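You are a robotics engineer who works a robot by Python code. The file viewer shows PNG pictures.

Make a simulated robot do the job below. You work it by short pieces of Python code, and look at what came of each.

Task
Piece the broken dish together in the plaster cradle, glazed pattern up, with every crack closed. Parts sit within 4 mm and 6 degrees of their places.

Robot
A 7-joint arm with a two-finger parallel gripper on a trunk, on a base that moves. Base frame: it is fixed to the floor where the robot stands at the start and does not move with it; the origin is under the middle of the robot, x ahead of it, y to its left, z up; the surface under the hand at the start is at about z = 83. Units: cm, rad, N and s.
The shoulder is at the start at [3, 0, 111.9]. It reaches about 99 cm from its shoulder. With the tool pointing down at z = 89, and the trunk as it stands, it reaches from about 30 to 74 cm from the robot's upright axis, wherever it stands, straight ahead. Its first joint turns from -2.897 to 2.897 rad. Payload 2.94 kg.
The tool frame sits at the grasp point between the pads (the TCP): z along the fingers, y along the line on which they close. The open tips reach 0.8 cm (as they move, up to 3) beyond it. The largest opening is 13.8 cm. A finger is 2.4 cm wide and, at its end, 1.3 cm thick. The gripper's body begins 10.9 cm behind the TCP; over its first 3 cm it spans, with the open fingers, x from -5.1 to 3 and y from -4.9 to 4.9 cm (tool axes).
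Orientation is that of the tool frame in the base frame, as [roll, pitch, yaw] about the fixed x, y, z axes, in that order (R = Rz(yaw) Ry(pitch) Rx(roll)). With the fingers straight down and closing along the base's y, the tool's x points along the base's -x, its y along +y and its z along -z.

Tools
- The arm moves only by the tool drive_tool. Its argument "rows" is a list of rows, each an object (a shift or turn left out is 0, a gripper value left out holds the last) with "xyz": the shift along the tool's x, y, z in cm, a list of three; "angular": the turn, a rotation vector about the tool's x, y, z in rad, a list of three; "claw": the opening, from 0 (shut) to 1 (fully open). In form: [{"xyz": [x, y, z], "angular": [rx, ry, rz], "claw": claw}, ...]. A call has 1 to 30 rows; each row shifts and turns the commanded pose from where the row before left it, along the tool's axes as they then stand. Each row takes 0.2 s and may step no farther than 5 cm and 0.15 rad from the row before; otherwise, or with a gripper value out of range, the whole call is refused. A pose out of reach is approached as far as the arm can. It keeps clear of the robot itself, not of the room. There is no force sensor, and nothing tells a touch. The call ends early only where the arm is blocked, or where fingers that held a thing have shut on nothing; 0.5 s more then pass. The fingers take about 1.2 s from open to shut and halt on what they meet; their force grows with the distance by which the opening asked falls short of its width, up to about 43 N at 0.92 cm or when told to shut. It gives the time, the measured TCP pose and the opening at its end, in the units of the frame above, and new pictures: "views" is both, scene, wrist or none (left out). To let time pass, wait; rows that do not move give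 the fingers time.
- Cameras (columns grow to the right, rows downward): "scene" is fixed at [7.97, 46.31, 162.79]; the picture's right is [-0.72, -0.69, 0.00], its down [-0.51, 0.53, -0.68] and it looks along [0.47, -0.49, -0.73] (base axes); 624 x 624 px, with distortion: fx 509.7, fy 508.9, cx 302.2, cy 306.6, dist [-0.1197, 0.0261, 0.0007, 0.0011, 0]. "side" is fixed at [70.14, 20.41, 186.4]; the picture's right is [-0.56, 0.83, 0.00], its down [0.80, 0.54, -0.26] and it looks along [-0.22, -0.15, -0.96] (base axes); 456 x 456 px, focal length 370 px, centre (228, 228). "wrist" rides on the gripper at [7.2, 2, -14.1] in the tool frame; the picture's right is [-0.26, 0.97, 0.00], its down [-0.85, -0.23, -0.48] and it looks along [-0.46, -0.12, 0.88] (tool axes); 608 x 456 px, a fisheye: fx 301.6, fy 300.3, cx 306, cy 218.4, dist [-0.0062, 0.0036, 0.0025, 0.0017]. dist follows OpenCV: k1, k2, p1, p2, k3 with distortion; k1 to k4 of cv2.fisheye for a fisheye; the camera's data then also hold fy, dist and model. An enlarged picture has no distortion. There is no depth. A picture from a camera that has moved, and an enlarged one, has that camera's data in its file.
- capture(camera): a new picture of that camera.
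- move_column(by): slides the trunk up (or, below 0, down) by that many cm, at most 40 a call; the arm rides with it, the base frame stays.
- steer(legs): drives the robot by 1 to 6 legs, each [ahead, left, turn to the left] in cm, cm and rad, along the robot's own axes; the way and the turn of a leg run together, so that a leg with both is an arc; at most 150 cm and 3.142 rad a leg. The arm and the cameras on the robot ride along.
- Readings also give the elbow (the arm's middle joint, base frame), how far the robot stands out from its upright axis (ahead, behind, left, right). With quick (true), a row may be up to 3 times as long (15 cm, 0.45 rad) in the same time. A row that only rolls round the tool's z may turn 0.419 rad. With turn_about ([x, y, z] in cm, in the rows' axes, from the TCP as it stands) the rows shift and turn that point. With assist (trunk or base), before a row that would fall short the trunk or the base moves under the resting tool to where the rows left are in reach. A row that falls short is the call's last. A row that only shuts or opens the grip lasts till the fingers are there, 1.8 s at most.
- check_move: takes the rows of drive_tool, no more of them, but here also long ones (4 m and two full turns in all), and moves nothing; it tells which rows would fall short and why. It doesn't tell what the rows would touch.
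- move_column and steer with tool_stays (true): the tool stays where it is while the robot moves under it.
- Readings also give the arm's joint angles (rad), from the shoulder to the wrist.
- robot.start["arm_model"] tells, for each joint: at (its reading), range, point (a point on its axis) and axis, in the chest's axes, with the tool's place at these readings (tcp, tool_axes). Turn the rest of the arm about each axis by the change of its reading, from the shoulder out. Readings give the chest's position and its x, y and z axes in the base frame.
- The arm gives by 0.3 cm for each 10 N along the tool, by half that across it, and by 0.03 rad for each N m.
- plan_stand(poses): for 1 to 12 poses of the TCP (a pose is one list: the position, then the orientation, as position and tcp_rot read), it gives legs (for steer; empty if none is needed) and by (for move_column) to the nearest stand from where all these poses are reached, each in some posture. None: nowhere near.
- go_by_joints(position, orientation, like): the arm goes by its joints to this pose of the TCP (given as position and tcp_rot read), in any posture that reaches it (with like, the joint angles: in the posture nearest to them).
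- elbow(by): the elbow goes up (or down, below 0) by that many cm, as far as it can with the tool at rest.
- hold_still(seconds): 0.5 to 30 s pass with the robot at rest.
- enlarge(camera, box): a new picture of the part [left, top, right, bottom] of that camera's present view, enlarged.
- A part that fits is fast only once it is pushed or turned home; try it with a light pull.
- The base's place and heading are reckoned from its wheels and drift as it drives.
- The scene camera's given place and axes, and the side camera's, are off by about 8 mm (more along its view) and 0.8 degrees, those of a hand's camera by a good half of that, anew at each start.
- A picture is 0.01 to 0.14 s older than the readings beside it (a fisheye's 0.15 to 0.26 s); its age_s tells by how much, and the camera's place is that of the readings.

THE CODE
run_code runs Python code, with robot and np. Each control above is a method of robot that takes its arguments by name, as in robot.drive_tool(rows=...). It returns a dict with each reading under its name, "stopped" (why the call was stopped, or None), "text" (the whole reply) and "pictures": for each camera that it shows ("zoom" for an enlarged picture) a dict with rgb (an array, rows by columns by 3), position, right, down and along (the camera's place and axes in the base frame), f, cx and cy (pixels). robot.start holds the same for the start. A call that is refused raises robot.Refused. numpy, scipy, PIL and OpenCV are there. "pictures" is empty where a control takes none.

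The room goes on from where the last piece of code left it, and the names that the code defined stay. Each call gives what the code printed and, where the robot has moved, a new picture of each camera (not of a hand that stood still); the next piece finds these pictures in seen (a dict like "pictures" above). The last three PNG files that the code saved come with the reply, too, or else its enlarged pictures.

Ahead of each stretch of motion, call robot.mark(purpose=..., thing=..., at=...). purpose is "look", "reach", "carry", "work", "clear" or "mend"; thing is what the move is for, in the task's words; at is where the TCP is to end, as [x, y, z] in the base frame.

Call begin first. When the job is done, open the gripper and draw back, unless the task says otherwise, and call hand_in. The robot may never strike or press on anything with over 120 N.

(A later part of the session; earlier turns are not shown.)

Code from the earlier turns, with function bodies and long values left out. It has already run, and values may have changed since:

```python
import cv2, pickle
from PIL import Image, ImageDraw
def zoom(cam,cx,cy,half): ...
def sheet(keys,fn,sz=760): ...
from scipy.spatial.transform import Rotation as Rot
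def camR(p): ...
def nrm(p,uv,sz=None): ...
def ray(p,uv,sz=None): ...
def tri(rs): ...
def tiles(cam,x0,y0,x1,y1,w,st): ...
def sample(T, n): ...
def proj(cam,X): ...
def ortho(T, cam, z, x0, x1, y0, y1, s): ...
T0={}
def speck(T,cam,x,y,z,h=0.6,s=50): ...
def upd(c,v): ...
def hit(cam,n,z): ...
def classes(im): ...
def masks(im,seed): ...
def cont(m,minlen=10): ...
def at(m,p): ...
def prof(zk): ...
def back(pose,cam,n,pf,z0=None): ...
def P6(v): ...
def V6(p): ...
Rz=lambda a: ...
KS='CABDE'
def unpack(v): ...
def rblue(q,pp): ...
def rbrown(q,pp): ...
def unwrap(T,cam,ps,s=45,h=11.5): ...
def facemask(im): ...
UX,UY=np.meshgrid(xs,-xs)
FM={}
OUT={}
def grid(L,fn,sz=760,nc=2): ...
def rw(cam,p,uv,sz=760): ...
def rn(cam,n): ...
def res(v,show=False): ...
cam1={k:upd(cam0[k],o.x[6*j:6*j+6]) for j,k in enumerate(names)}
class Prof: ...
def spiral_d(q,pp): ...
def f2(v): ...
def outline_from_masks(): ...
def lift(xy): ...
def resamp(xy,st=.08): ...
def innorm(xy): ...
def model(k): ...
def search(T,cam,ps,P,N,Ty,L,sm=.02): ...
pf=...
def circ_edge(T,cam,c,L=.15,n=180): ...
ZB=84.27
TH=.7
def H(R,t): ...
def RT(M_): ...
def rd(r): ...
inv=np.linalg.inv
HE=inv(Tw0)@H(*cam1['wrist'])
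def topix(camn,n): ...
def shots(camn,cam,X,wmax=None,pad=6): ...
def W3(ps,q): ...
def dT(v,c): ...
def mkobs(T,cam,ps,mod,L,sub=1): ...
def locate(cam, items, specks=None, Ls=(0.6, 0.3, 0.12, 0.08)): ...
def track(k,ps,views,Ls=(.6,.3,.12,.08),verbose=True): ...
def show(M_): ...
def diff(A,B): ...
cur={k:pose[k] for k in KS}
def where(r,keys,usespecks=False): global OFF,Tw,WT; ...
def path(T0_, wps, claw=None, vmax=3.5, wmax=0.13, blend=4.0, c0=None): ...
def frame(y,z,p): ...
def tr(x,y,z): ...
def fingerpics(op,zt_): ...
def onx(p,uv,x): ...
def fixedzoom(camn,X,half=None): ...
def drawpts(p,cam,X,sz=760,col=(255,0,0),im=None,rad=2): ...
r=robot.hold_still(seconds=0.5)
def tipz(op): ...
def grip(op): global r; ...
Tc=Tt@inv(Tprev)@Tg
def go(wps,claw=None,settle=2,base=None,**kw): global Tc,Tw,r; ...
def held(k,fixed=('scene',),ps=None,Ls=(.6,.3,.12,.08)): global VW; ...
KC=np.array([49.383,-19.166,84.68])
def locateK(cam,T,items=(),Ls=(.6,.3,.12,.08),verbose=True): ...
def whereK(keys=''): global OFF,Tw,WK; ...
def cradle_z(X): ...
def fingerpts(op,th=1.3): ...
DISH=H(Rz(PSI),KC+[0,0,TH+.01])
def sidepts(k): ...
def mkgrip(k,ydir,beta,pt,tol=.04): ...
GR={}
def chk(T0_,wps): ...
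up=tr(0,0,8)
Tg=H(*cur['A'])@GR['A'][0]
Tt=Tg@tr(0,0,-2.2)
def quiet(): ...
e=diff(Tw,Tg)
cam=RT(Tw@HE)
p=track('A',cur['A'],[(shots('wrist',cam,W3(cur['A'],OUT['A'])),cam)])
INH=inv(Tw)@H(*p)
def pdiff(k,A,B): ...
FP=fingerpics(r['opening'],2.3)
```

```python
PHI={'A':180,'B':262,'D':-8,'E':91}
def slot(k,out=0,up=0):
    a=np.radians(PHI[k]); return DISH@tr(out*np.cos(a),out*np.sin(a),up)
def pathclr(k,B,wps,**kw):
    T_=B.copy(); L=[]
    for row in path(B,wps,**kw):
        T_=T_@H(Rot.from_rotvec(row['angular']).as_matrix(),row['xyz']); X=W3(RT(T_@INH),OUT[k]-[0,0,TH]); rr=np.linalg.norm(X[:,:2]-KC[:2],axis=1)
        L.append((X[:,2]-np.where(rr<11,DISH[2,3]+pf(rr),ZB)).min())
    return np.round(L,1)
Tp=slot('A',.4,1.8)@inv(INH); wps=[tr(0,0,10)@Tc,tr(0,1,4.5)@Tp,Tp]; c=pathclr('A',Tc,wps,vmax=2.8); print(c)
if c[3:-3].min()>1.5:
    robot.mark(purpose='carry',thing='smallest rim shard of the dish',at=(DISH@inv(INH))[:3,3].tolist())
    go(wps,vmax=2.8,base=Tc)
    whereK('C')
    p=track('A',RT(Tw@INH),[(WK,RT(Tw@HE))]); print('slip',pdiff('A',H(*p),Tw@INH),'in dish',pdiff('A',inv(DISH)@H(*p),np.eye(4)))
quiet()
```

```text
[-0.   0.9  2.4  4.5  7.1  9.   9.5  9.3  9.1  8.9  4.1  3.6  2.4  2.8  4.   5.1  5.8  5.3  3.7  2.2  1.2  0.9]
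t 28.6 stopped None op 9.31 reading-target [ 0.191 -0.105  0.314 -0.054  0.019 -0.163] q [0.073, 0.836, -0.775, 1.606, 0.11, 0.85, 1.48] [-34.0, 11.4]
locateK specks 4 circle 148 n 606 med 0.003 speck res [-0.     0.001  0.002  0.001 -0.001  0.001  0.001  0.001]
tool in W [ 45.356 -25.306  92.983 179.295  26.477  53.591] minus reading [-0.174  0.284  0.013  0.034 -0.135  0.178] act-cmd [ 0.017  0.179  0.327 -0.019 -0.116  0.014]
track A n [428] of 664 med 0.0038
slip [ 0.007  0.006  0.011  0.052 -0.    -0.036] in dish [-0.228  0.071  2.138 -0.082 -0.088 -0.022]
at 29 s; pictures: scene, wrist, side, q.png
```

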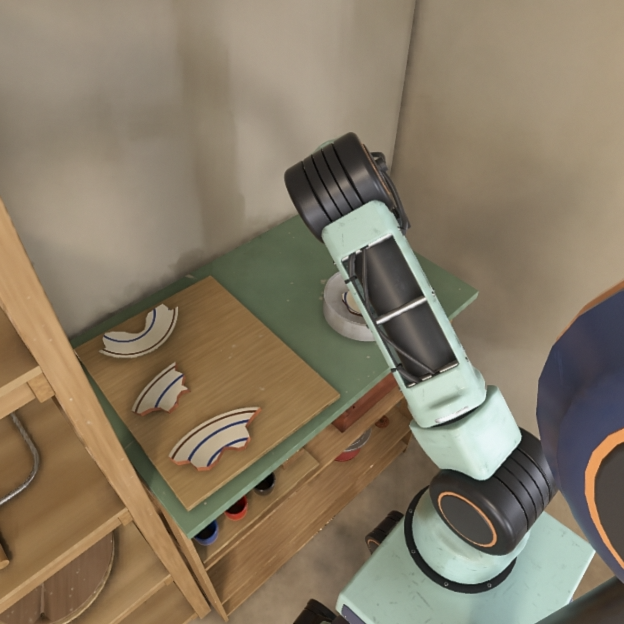

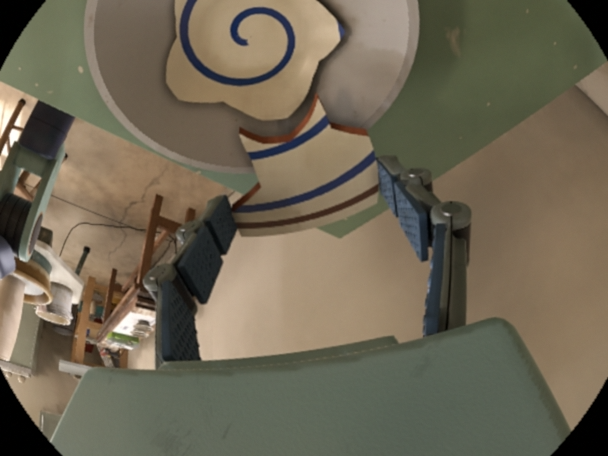

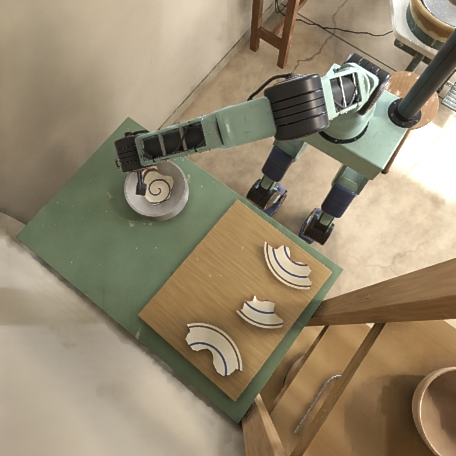

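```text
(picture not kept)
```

```python
INH=inv(Tw)@H(*p)
def indish(k,P_): return pdiff(k,inv(DISH)@P_,np.eye(4))
def sd_poly(xy,poly): return np.array([-cv2.pointPolygonTest(poly.astype(np.float32),(float(a),float(b)),True) for a,b in xy])
def gaps(k,P_,others):
    X=W3(RT(P_),np.vstack([OUT[k]-[0,0,TH],lift(np.c_[UX[FM[k]],UY[FM[k]]][::150])-[0,0,TH]])); s={'cradle':round((X[:,2]-cradle_z(X)).min(),3)}
    for o_ in others:
        near=sd_poly(OUT[k][:,:2],OUT[o_][:,:2])<.12
        if not near.any(): continue
        q=W3(RT(inv(H(*cur[o_]))@P_),OUT[k][near]-[0,0,TH]); d=sd_poly(q[:,:2],OUT[o_][:,:2]); s[o_]=(round(float(d.min()),2),round(float(d.mean()),2),round(float(d.max()),2))
    return s
go([slot('A',.32,.45)@inv(INH)],vmax=.8)
whereK('C'); print(indish('A',Tw@INH),gaps('A',Tw@INH,'C'))
quiet()
```

```text
t 29.9 stopped None op 9.31 reading-target [ 0.136  0.02  -0.155 -0.002  0.019 -0.2  ] q [0.08, 0.864, -0.763, 1.609, 0.12, 0.822, 1.487] [-34.0, 11.4]
locateK specks 4 circle 113 n 569 med 0.0037 speck res [-0.002 -0.001  0.002 -0.002  0.002  0.002 -0.001  0.001]
tool in W [ 45.415 -25.312  91.239 179.371  26.487  53.65 ] minus reading [-0.095  0.088  0.099  0.067 -0.074  0.203] act-cmd [ 0.061  0.286  0.271  0.046 -0.171  0.018]
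[-0.202  0.02   0.394 -0.013 -0.084  0.004] {'cradle': np.float64(0.276), 'C': (0.08, 0.16, 0.21)}
at 30 s; pictures: scene, wrist, side, q.png
```

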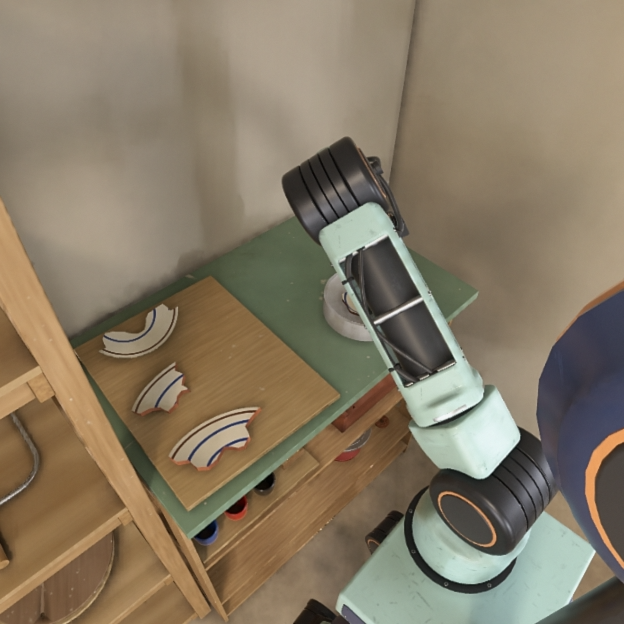

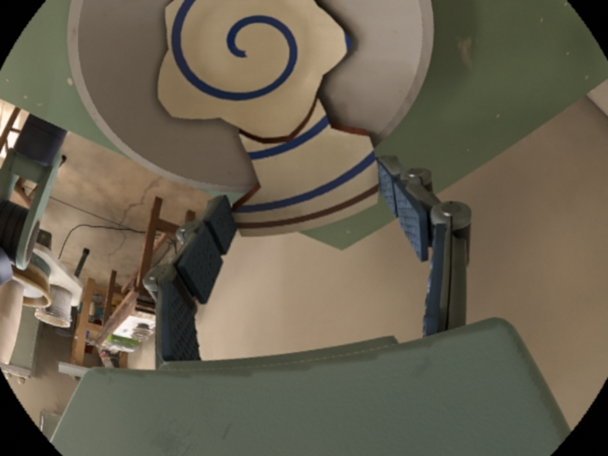

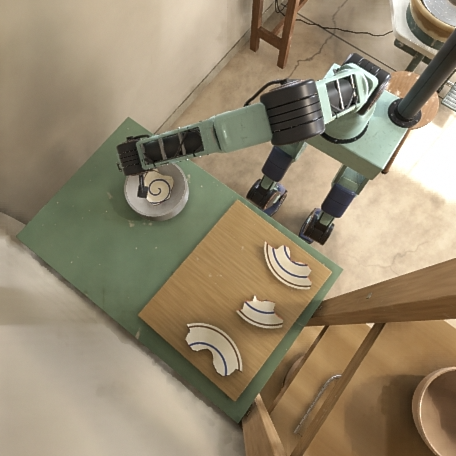

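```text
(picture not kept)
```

```python
go([slot('A',.08,.05)@inv(INH)],vmax=.8)
whereK('C'); p=track('A',RT(Tw@INH),[(WK,RT(Tw@HE))]); g=gaps('A',H(*p),'C'); print(indish('A',H(*p)),g)
if g['cradle']<.12:
    robot.mark(purpose='clear',thing='smallest rim shard of the dish',at=Tw[:3,3].tolist())
    grip(10.4)
    whereK('C'); cur['A']=p
    for k in 'CA': cur[k]=track(k,cur[k],[(WK,RT(Tw@HE))]); print(k,indish(k,H(*cur[k])))
    print(gaps('A',H(*cur['A']),'C'))
Image.fromarray(unwrap(WK,RT(Tw@HE),RT(DISH),s=35)).save('f.png')
```

```text
t 30.8 stopped None op 9.31 reading-target [ 0.071 -0.185 -0.145 -0.002  0.019 -0.2  ] q [0.08, 0.871, -0.759, 1.609, 0.124, 0.815, 1.489] [-34.0, 11.4]
locateK specks 4 circle 104 n 560 med 0.0037 speck res [-0.002  0.001  0.001 -0.001  0.001  0.002 -0.001  0.002]
tool in W [ 45.485 -25.249  90.886 179.321  26.471  53.62 ] minus reading [-0.085  0.151  0.136  0.054 -0.12   0.195] act-cmd [ 0.049  0.253  0.263  0.098 -0.271  0.014]
track A n [508] of 664 med 0.0033
[-0.107 -0.009  0.045 -0.079 -0.206  0.023] {'cradle': np.float64(-0.016), 'C': (0.03, 0.07, 0.14)}
grip 31.8 None 10.35
locateK specks 4 circle 105 n 530 med 0.011 speck res [ 0.007  0.085 -0.011  0.008  0.019 -0.004 -0.011  0.006]
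tool in W [ 45.399 -25.384  90.9   179.404  26.31   53.715] minus reading [-0.071  0.076  0.03   0.227 -0.155  0.253] act-cmd [-0.038  0.118  0.276  0.271 -0.306  0.071]
track C n [612] of 770 med 0.005
C [-0.057 -0.012  0.02   0.096 -0.338  0.117]
track A n [464] of 664 med 0.003
A [-0.015 -0.02  -0.043 -0.102 -0.34   0.242]
{'cradle': np.float64(-0.054), 'C': (-0.02, -0.0, 0.08)}
at 32 s; pictures: scene, wrist, side, f.png
```

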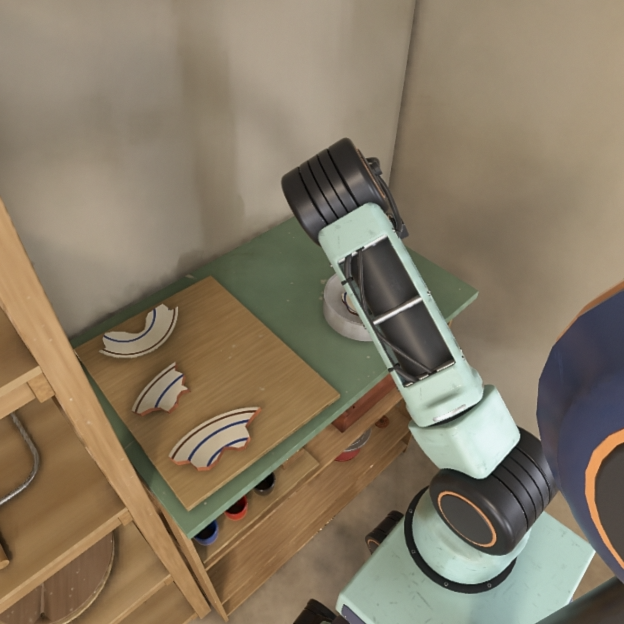

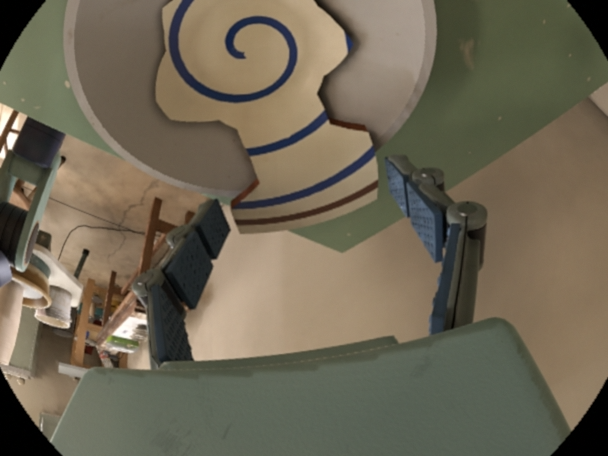

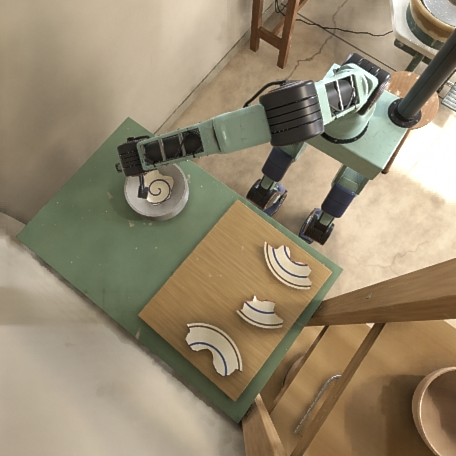

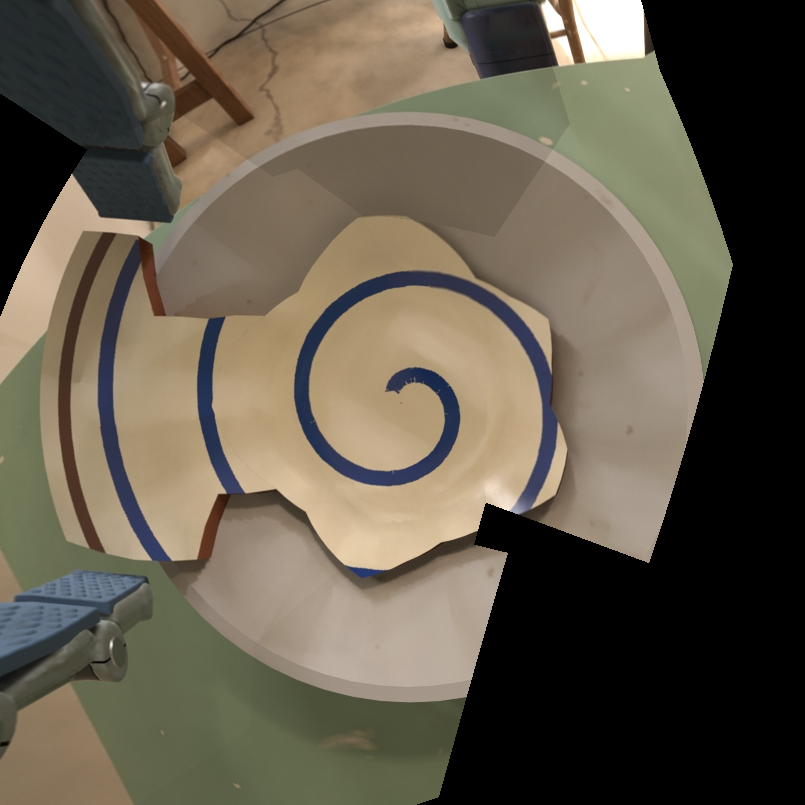

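```python
cam=locateK(RT(Tw@HE),WK); Tw=H(*cam)@inv(HE)
for k in 'CA': cur[k]=track(k,cur[k],[(WK,cam)],Ls=(.3,.12,.08)); print(k,indish(k,H(*cur[k])))
Tg=H(*cur['D'])@GR['D'][0]; Tt=Tg@tr(0,0,-2.0)
robot.mark(purpose='reach',thing='second rim shard of the dish',at=Tg[:3,3].tolist())
go([tr(0,0,3)@Tc@tr(0,0,-3),tr(0,0,5)@Tt,Tt],claw=1,c0=.25,base=Tc)
where(r,'DBE'); print('err',diff(Tw,Tt),'act-cmd',diff(Tw,Tc))
def survey(keys,cams=('side','scene'),Ls=(.6,.3,.12,.08)):
    global SV
    X=W3(RT(DISH),np.vstack([OUT[k] for k in KS])); SV=[(shots(c,cam1[c],X),cam1[c]) for c in cams]
    for k in keys: cur[k]=track(k,cur[k],SV,Ls); print(k,indish(k,H(*cur[k])))
    grid([v[0][0] for v in SV],'f.png',sz=700)
survey('CA')
```

```text
locateK specks 4 circle 105 n 225 med 0.0007 speck res [ 0.001 -0.001  0.001 -0.002  0.002 -0.    -0.004  0.002]
track C n [612] of 770 med 0.0049
C [-0.004 -0.009 -0.019  0.007 -0.181  0.077]
track A n [464] of 664 med 0.0031
A [ 0.043 -0.009 -0.063 -0.19  -0.187  0.203]
t 37.1 stopped None op 13.79 reading-target [ 0.231  0.156  0.14  -0.262 -0.296 -0.157] q [-0.543, 0.92, -0.644, 1.4, 0.621, 1.108, 2.525] [-34.0, 11.4]
locate n 1226 med 0.0045
tool in W [  63.5     24.426   88.743 -176.084    3.207   21.712] minus reading [-0.23  -0.344  0.113 -0.002 -0.187  0.116]
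err [ 0.002 -0.188  0.253 -0.264 -0.483 -0.042] act-cmd [ 0.002 -0.188  0.253 -0.264 -0.483 -0.042]
track C n [603, 496] of 770 med 0.0064
C [ 0.006 -0.007 -0.009  0.002 -0.049  0.042]
track A n [527, 537] of 664 med 0.0042
A [ 0.065 -0.011 -0.044  0.007 -0.249  0.052]
at 37 s; pictures: scene, wrist, side, f.png
```

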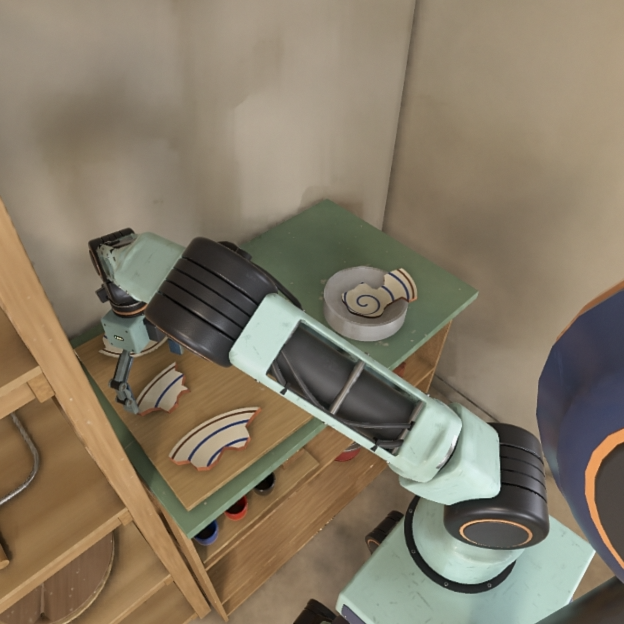

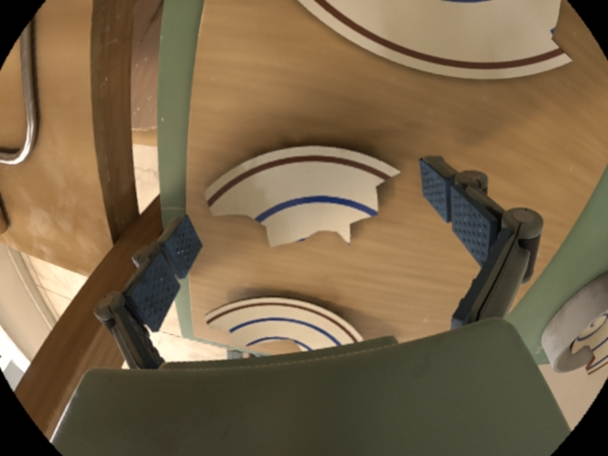

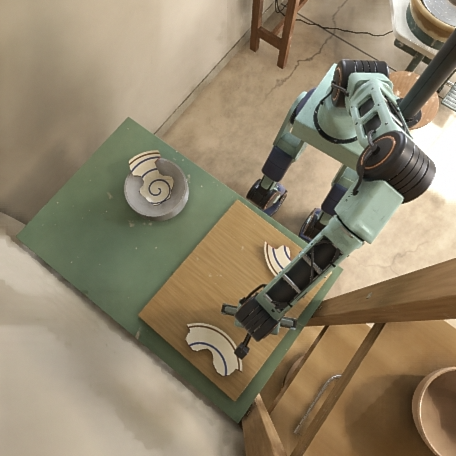

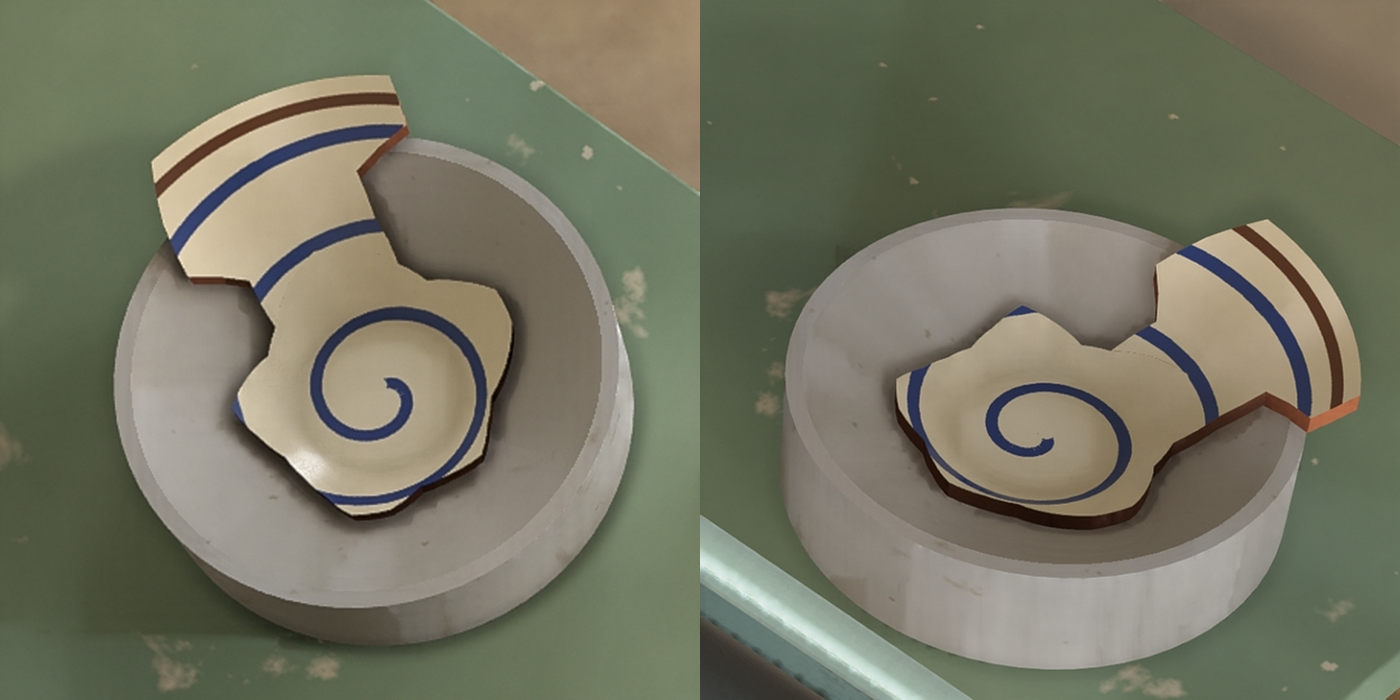

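```python
go([Tg],vmax=1.0); where(r,'DE'); e=diff(Tw,Tg); print('err',e,'act-cmd',diff(Tw,Tc))
if abs(e[:3]).max()<.15: grip(GR['D'][1]-.45)
else: go([Tg],claw=(GR['D'][1]-.45)/13.8,settle=4)
cam=RT(Tw@HE); p=track('D',cur['D'],[(shots('wrist',cam,W3(cur['D'],OUT['D'])),cam)]); INH=inv(Tw)@H(*p)
print('moved',pdiff('D',H(*p),H(*cur['D'])))
FP=fingerpics(r['opening'],1.5); grid(FP,'f.png',sz=600)
```

```text
t 38.5 stopped None op 13.79 reading-target [ 0.142  0.162 -0.159  0.046  0.012 -0.124] q [-0.536, 0.949, -0.623, 1.41, 0.641, 1.073, 2.513] [-34.0, 11.4]
locate n 797 med 0.004
tool in W [  63.233   24.681   86.564 -175.591    3.38    21.763] minus reading [-0.237 -0.189  0.224  0.083 -0.152  0.104]
err [-0.094 -0.027  0.065  0.129 -0.14  -0.02 ] act-cmd [-0.074 -0.226  0.315 -0.135 -0.623 -0.062]
grip 39.7 None 12.56
track D n [640] of 765 med 0.0028
moved [-0.016  0.017 -0.04   0.534 -0.485  0.112]
at 40 s; pictures: scene, wrist, side, f.png
```

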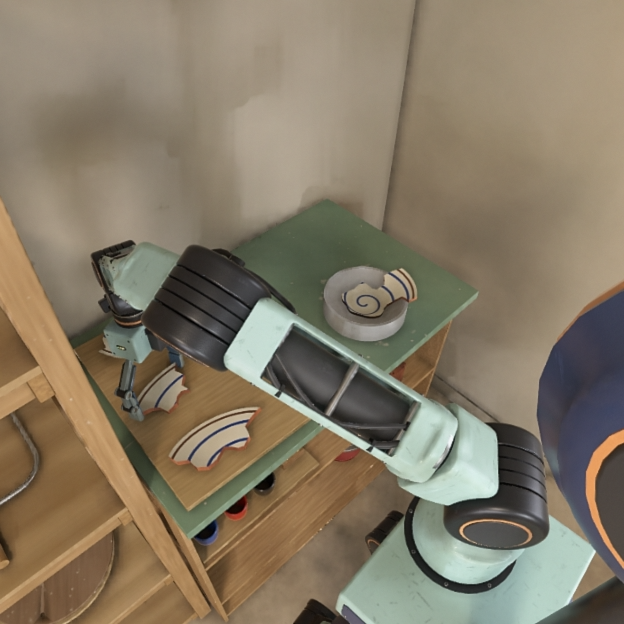

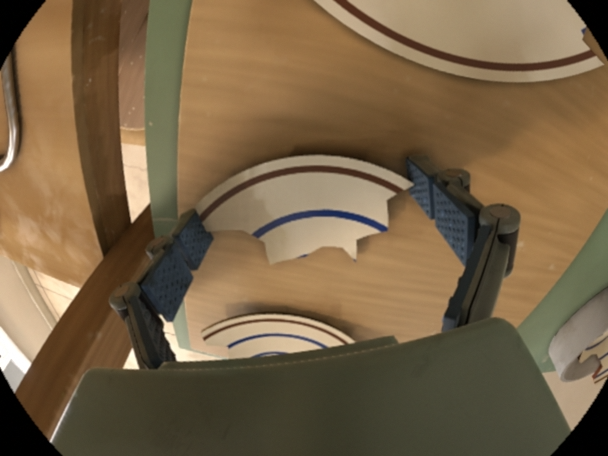

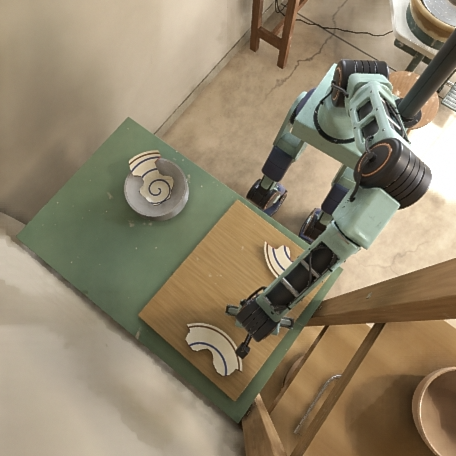

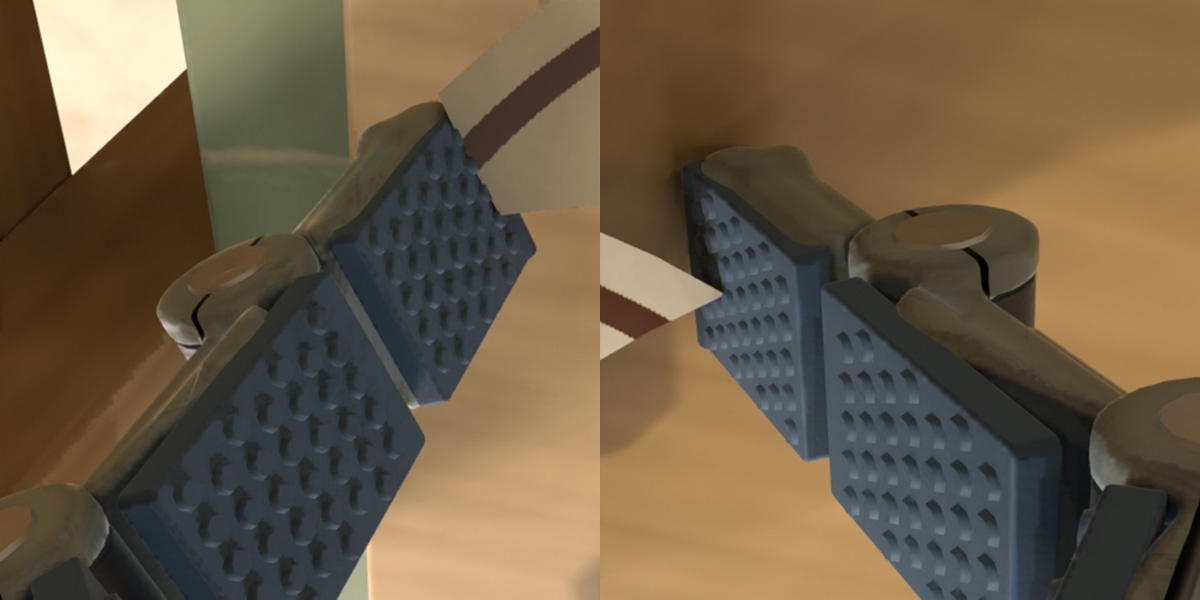

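```python
Tp=slot('D',.3,1.6)@inv(INH); wps=[tr(0,0,9.5)@Tc,tr(.5,1,4.5)@Tp,Tp]; c=pathclr('D',Tc,wps,vmax=2.8); print(c, chk(Tc,wps))
if c[3:-3].min()>1.5:
    robot.mark(purpose='carry',thing='second rim shard of the dish',at=(DISH@inv(INH))[:3,3].tolist())
    go(wps,vmax=2.8,base=Tc)
    whereK('CA')
    p=track('D',RT(Tw@INH),[(WK,RT(Tw@HE))]); print('slip',pdiff('D',H(*p),Tw@INH),'in dish',indish('D',H(*p)))
quiet()
```

```text
[-0.   0.8  2.2  4.1  6.5  8.5  9.   8.9  8.8  8.6  8.5  8.3  8.2  8.1  7.9  7.8  7.7  7.6  2.   3.4  3.7  2.7  1.6  1.   0.7] every row is in reach
t 45.2 stopped None op 12.56 reading-target [ 0.171  0.016  0.161 -0.24  -0.044  0.063] q [0.452, 0.785, -0.454, 1.545, 0.846, 1.171, 0.831] [-34.0, 11.4]
locateK specks 4 circle 90 n 505 med 0.003 speck res [ 0.     0.002  0.001  0.001  0.003  0.003  0.001 -0.001]
tool in W [ 54.181 -13.179  91.806 179.116 -26.514  59.628] minus reading [-0.219  0.041  0.036  0.063 -0.205  0.026] act-cmd [-0.047  0.057  0.196 -0.177 -0.249  0.089]
track D n [628] of 765 med 0.0029
slip [ 0.    -0.001 -0.005  0.025  0.113  0.02 ] in dish [ 0.32   0.02   1.791 -0.195  0.059  0.108]
at 45 s; pictures: scene, wrist, side, q.png
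```

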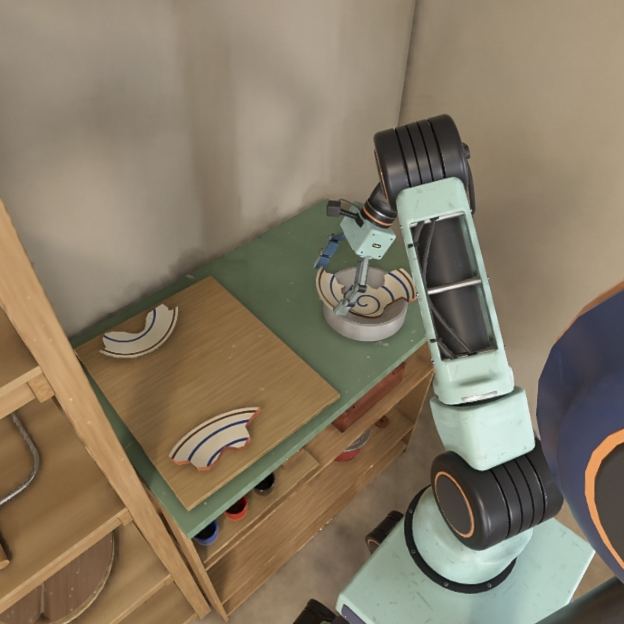

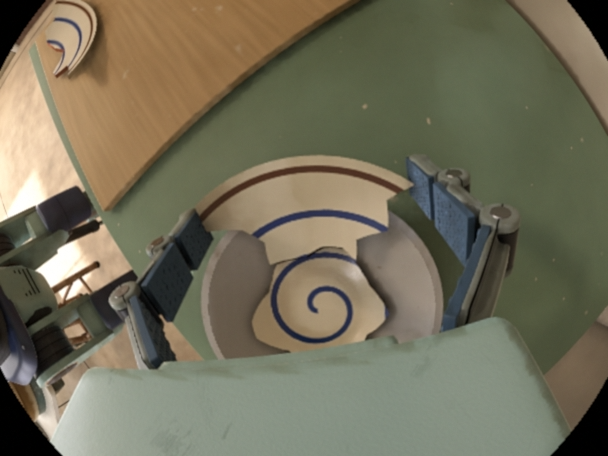

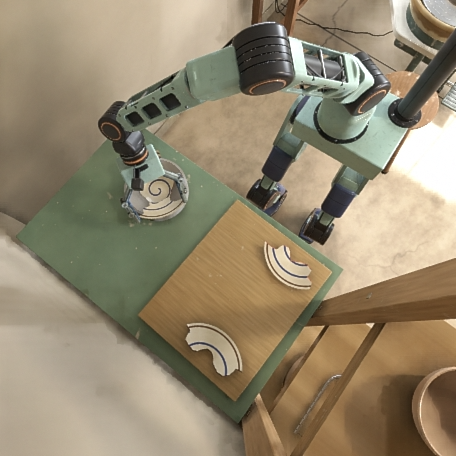

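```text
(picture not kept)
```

```python
INH=inv(Tw)@H(*p)
go([slot('D',.27,.6)@inv(INH),slot('D',.14,.17)@inv(INH)],vmax=.7,blend=.3)
whereK(); p=track('D',RT(Tw@INH),[(WK,RT(Tw@HE))],Ls=(.3,.12,.08)); g=gaps('D',H(*p),'C'); e=indish('D',H(*p)); print(e,g)
if g['cradle']>.1 or e[0]>.2:
    go([slot('D',.08,.06)@inv(INH)],vmax=.7,settle=0)
if abs(e[3:]).max()<1.5:
    robot.mark(purpose='clear',thing='second rim shard of the dish',at=Tw[:3,3].tolist())
    grip(13.5)
    whereK(); cur['D']=p
    for k in 'CD': cur[k]=track(k,cur[k],[(WK,RT(Tw@HE))],Ls=(.3,.12,.08)); print(k,indish(k,H(*cur[k])))
    print(gaps('D',H(*cur['D']),'C'))
Image.fromarray(unwrap(WK,RT(Tw@HE),RT(DISH),s=35)).save('f.png')
```

```text
t 46.5 stopped None op 12.56 reading-target [ 0.126  0.008 -0.025 -0.214  0.07   0.083] q [0.463, 0.813, -0.443, 1.546, 0.86, 1.148, 0.808] [-34.0, 11.4]
locateK specks 4 circle 63 n 183 med 0.0005 speck res [-0.001  0.001  0.002 -0.001 -0.     0.001  0.    -0.   ]
tool in W [ 54.107 -13.272  90.165 179.068 -26.582  59.62 ] minus reading [-0.143  0.078  0.005  0.099 -0.276 -0.004] act-cmd [-0.058  0.138  0.177 -0.292 -0.456  0.167]
track D n [640] of 765 med 0.003
[ 0.203  0.033  0.148 -0.215  0.046  0.066] {'cradle': np.float64(0.02), 'C': (0.09, 0.21, 0.31)}
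t 47.4 stopped None op 12.56 reading-target [ 0.144 -0.085 -0.105  0.196  0.423 -0.005] q [0.466, 0.82, -0.443, 1.538, 0.857, 1.159, 0.815] [-34.0, 11.4]
grip 48.3 None 13.47
locateK specks 4 circle 78 n 198 med 0.0007 speck res [-0.001  0.001  0.002 -0.001  0.001  0.001 -0.    -0.001]
tool in W [ 54.063 -13.417  90.124 179.594 -26.673  59.363] minus reading [-0.177  0.083  0.164  0.007 -0.272  0.061] act-cmd [-0.08   0.126  0.226 -0.089 -0.304  0.223]
track C n [511] of 770 med 0.0049
C [-0.002 -0.002 -0.028 -0.013 -0.095  0.142]
track D n [603] of 765 med 0.003
D [-0.045  0.053 -0.028 -0.258 -0.062  0.354]
{'cradle': np.float64(-0.021), 'C': (-0.03, -0.0, 0.07)}
at 48 s; pictures: scene, wrist, side, f.png
```

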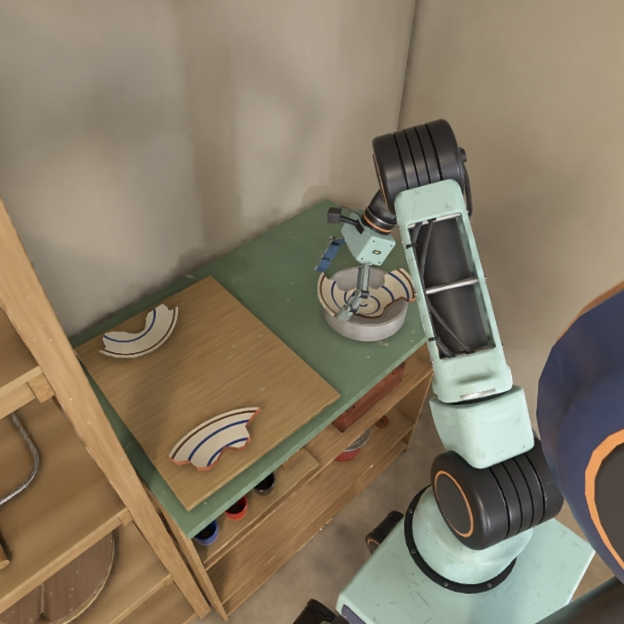

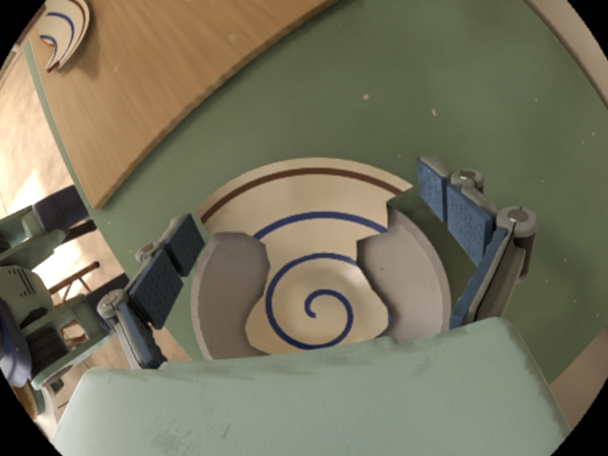

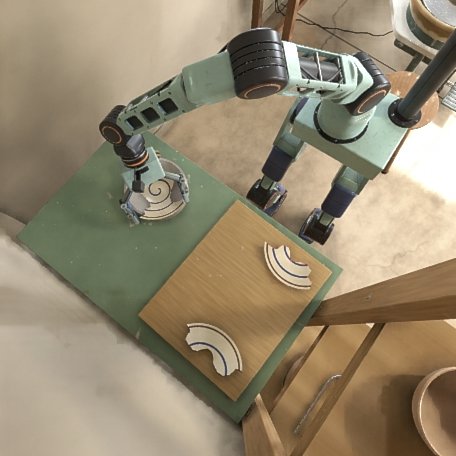

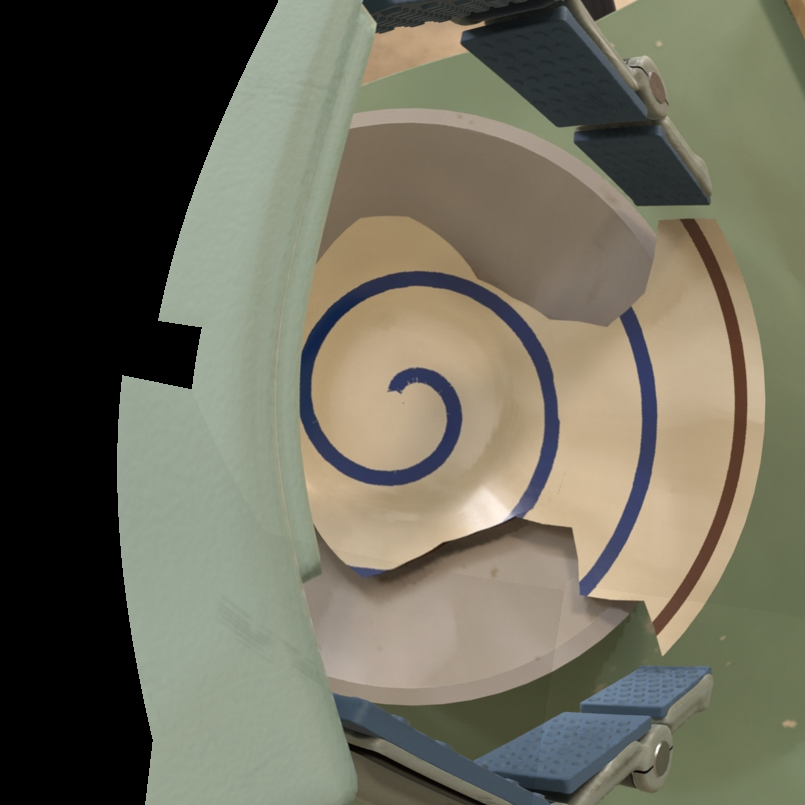

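```python
def dense(k):
    a=OUT[k]; b=np.roll(a,-1,0); return np.stack([a+(b-a)*t for t in(0,.25,.5,.75)],1).reshape(-1,3)
def radgrip(k,phi,h=.02,tilt=1.0):
    R,t=cur[k]; a=np.radians(phi); out=R@np.array([np.cos(a),np.sin(a),.6]); out[2]=0; out/=np.linalg.norm(out)
    c=W3(cur[k],lift(np.array([np.cos(a),np.sin(a)])*4.3)); c[2]=ZB+h
    o2=out+[0,0,np.tan(np.radians(tilt))]; sg=np.sign(out[0]); z=np.cross(np.cross([0,0,1],out),o2)
    F=frame(sg*o2,z,c); sp=np.vstack([dense(k)-[0,0,d] for d in np.linspace(0,TH,15)]); q=W3(RT(inv(F)@H(*cur[k])),sp); best=None
    for l in np.arange(-.8,.8,.02):
        m=(abs(q[:,0]-l)<=1.2)&(q[:,2]<=0); w=np.ptp(q[m,1])
        if best is None or w<best[0]: best=(w,l,m)
    w,l,m=best; lo,hi=q[m,1].min(),q[m,1].max()
    for nm,mm in(('-',m&(q[:,1]<lo+.06)),('+',m&(q[:,1]>hi-.06))): print(' contact',nm,(q[mm]-[l,0,0])[:,[0,2]].min(0),(q[mm]-[l,0,0])[:,[0,2]].max(0))
    T_=F@tr(l,(lo+hi)/2,-tipz(w)); com=lift(np.c_[UX[FM[k]],UY[FM[k]]]).mean(0)-[0,0,TH/2]
    print(k,'w',w,'l',l,show(T_),'com',com,W3(RT(inv(T_)@H(*cur[k])),com),'place',show(DISH@inv(H(*cur[k]))@T_)); return inv(H(*cur[k]))@T_,w
GR['B']=radgrip('B',264); GR['E']=radgrip('E',91)
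for k in 'BE':
    for dl in(.6,.9,1.2): print(k,dl,gaps(k,slot(k,dl,dl*.6+.8),'CAD'))
seq=[up@Tw]
for k in 'BE':
    a=H(*cur[k])@GR[k][0]; b=slot(k,.9,1.3)@GR[k][0]; seq+=[up@a,a,up@a,up@b,b,up@b]
print(chk(Tw,seq))
# board height from its wood grain, side against scene
for (x,y) in[(55,18),(68,14),(56,28),(79,6),(42,14)]:
    sc_=[]
    zs=np.arange(83.9,84.7,.03)
    for z in zs:
        ab=[ortho(T0[c],cam1[c],z,x-1.6,x+1.6,y-1.6,y+1.6,25)[...,1].astype(np.float32) for c in('side','scene')]
        ab=[cv2.GaussianBlur(i,(0,0),1.2)-cv2.GaussianBlur(i,(0,0),6) for i in ab]; sc_.append(np.corrcoef(ab[0].ravel(),ab[1].ravel())[0,1])
    print(x,y,zs[np.argmax(sc_)],max(sc_))
```

```text
contact - [-1.197 -0.182] [ 1.195 -0.008]
 contact + [-0.736 -0.5  ] [ 1.195 -0.379]
B w 7.299447641568437 l -0.45999999999999974 [ 48.196  23.604  87.112 179.      0.     79.712] com [-0.775 -6.732  2.595] [ 0.393 -0.417  1.956] place [ 53.955 -23.224  89.866 148.088   0.015  52.711]
 contact - [-0.807 -0.479] [ 1.184 -0.364]
 contact + [-1.192 -0.125] [ 1.191 -0.031]
E w 6.604686880834035 l -0.35999999999999965 [  75.063   18.946   87.202 -179.       0.      85.114] com [-0.066  6.399  2.587] [0.404 1.089 1.862] place [  43.732  -16.272   90.135 -148.085    0.203   59.842]
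B 0.6 {'cradle': np.float64(0.805), 'C': (0.39, 0.54, 0.68), 'A': (0.03, 0.48, 0.69), 'D': (0.16, 0.48, 0.73)}
B 0.9 {'cradle': np.float64(0.805), 'C': (0.57, 0.8, 0.97), 'A': (0.07, 0.71, 0.99), 'D': (0.23, 0.68, 1.03)}
B 1.2 {'cradle': np.float64(0.805), 'C': (0.78, 1.05, 1.27), 'A': (0.15, 0.94, 1.29), 'D': (0.32, 0.89, 1.33)}
E 0.6 {'cradle': np.float64(0.805), 'C': (0.31, 0.5, 0.64), 'A': (0.07, 0.47, 0.72), 'D': (0.02, 0.4, 0.65)}
E 0.9 {'cradle': np.float64(0.805), 'C': (0.48, 0.74, 0.94), 'A': (0.1, 0.69, 1.02), 'D': (0.07, 0.61, 0.94)}
E 1.2 {'cradle': np.float64(0.805), 'C': (0.67, 0.98, 1.24), 'A': (0.15, 0.91, 1.31), 'D': (0.14, 0.82, 1.24)}
every row is in reach
55 18 84.29000000000002 0.9704703115107625
68 14 84.26000000000002 0.932646279566182
56 28 84.26000000000002 0.8824631289340601
79 6 84.29000000000002 0.92553416524843
42 14 84.29000000000002 0.9400268441699675
at 48 s; pictures: scene, wrist, side
```

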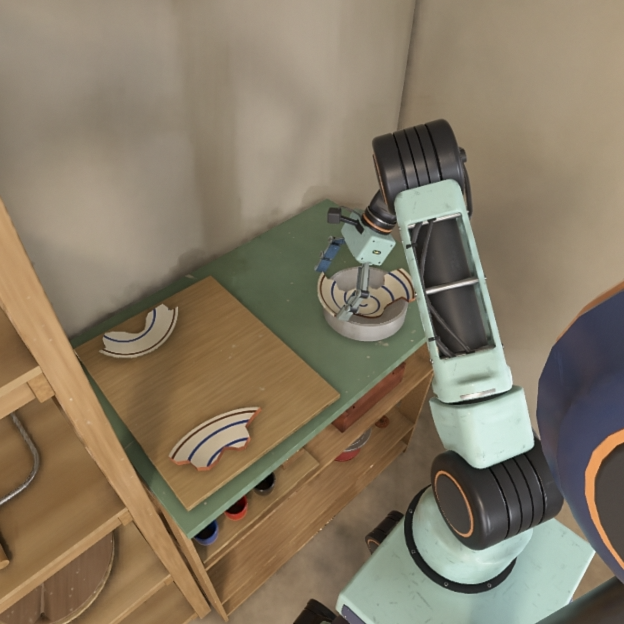

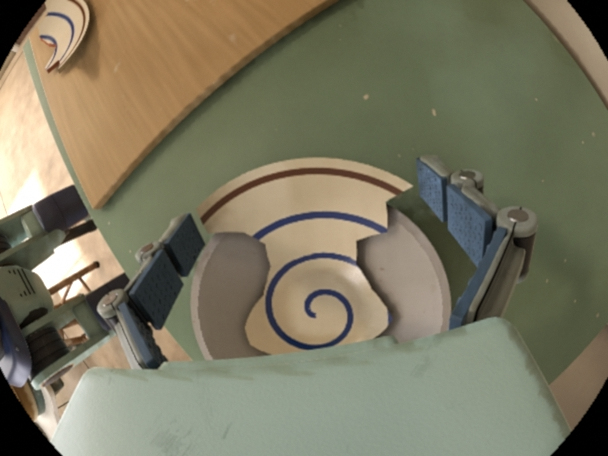

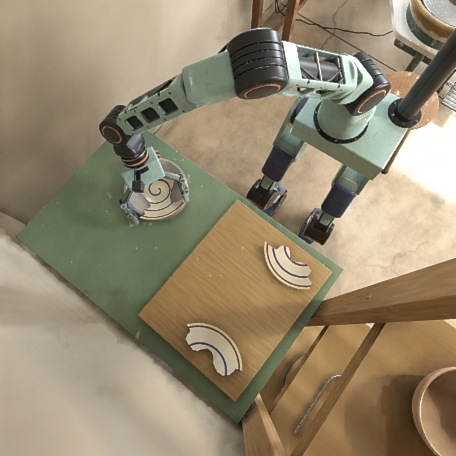

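```python
Tg=H(*cur['B'])@GR['B'][0]; Tt=Tg@tr(0,0,-2.0)
robot.mark(purpose='reach',thing='nearer large rim shard of the dish',at=Tg[:3,3].tolist())
go([tr(0,0,3)@Tc@tr(0,0,-3.5),tr(0,0,6)@Tt,Tt],claw=8.7/13.8,c0=.3,base=Tc)
where(r,'B'); print('err',diff(Tw,Tt),'act-cmd',diff(Tw,Tc))
survey('CAD')
FP=fingerpics(r['opening'],2.5); grid(FP,'g.png')
```

```text
t 52.8 stopped None op 8.67 reading-target [ 0.318  0.039  0.119 -0.155 -0.213 -0.071] q [-0.599, 0.464, -0.438, 2.105, 0.318, 0.616, 1.689] [-34.0, 11.4]
locate n 547 med 0.004
tool in W [ 48.214  23.389  89.403 178.658   0.033  79.81 ] minus reading [-0.266 -0.261  0.173  0.061 -0.117  0.169]
err [ 0.052 -0.222  0.292 -0.094 -0.33   0.098] act-cmd [ 0.052 -0.222  0.292 -0.094 -0.33   0.098]
track C n [571, 0] of 770 med 0.0072
C [ 0.044 -0.005  0.086 -0.052 -0.187  0.114]
track A n [524, 0] of 664 med 0.0047
A [ 0.053 -0.011 -0.063 -0.146 -0.339  0.173]
track D n [600, 0] of 765 med 0.007
D [ 0.001  0.052  0.083 -0.087  0.     0.369]
at 53 s; pictures: scene, wrist, side, f.png, g.png
```

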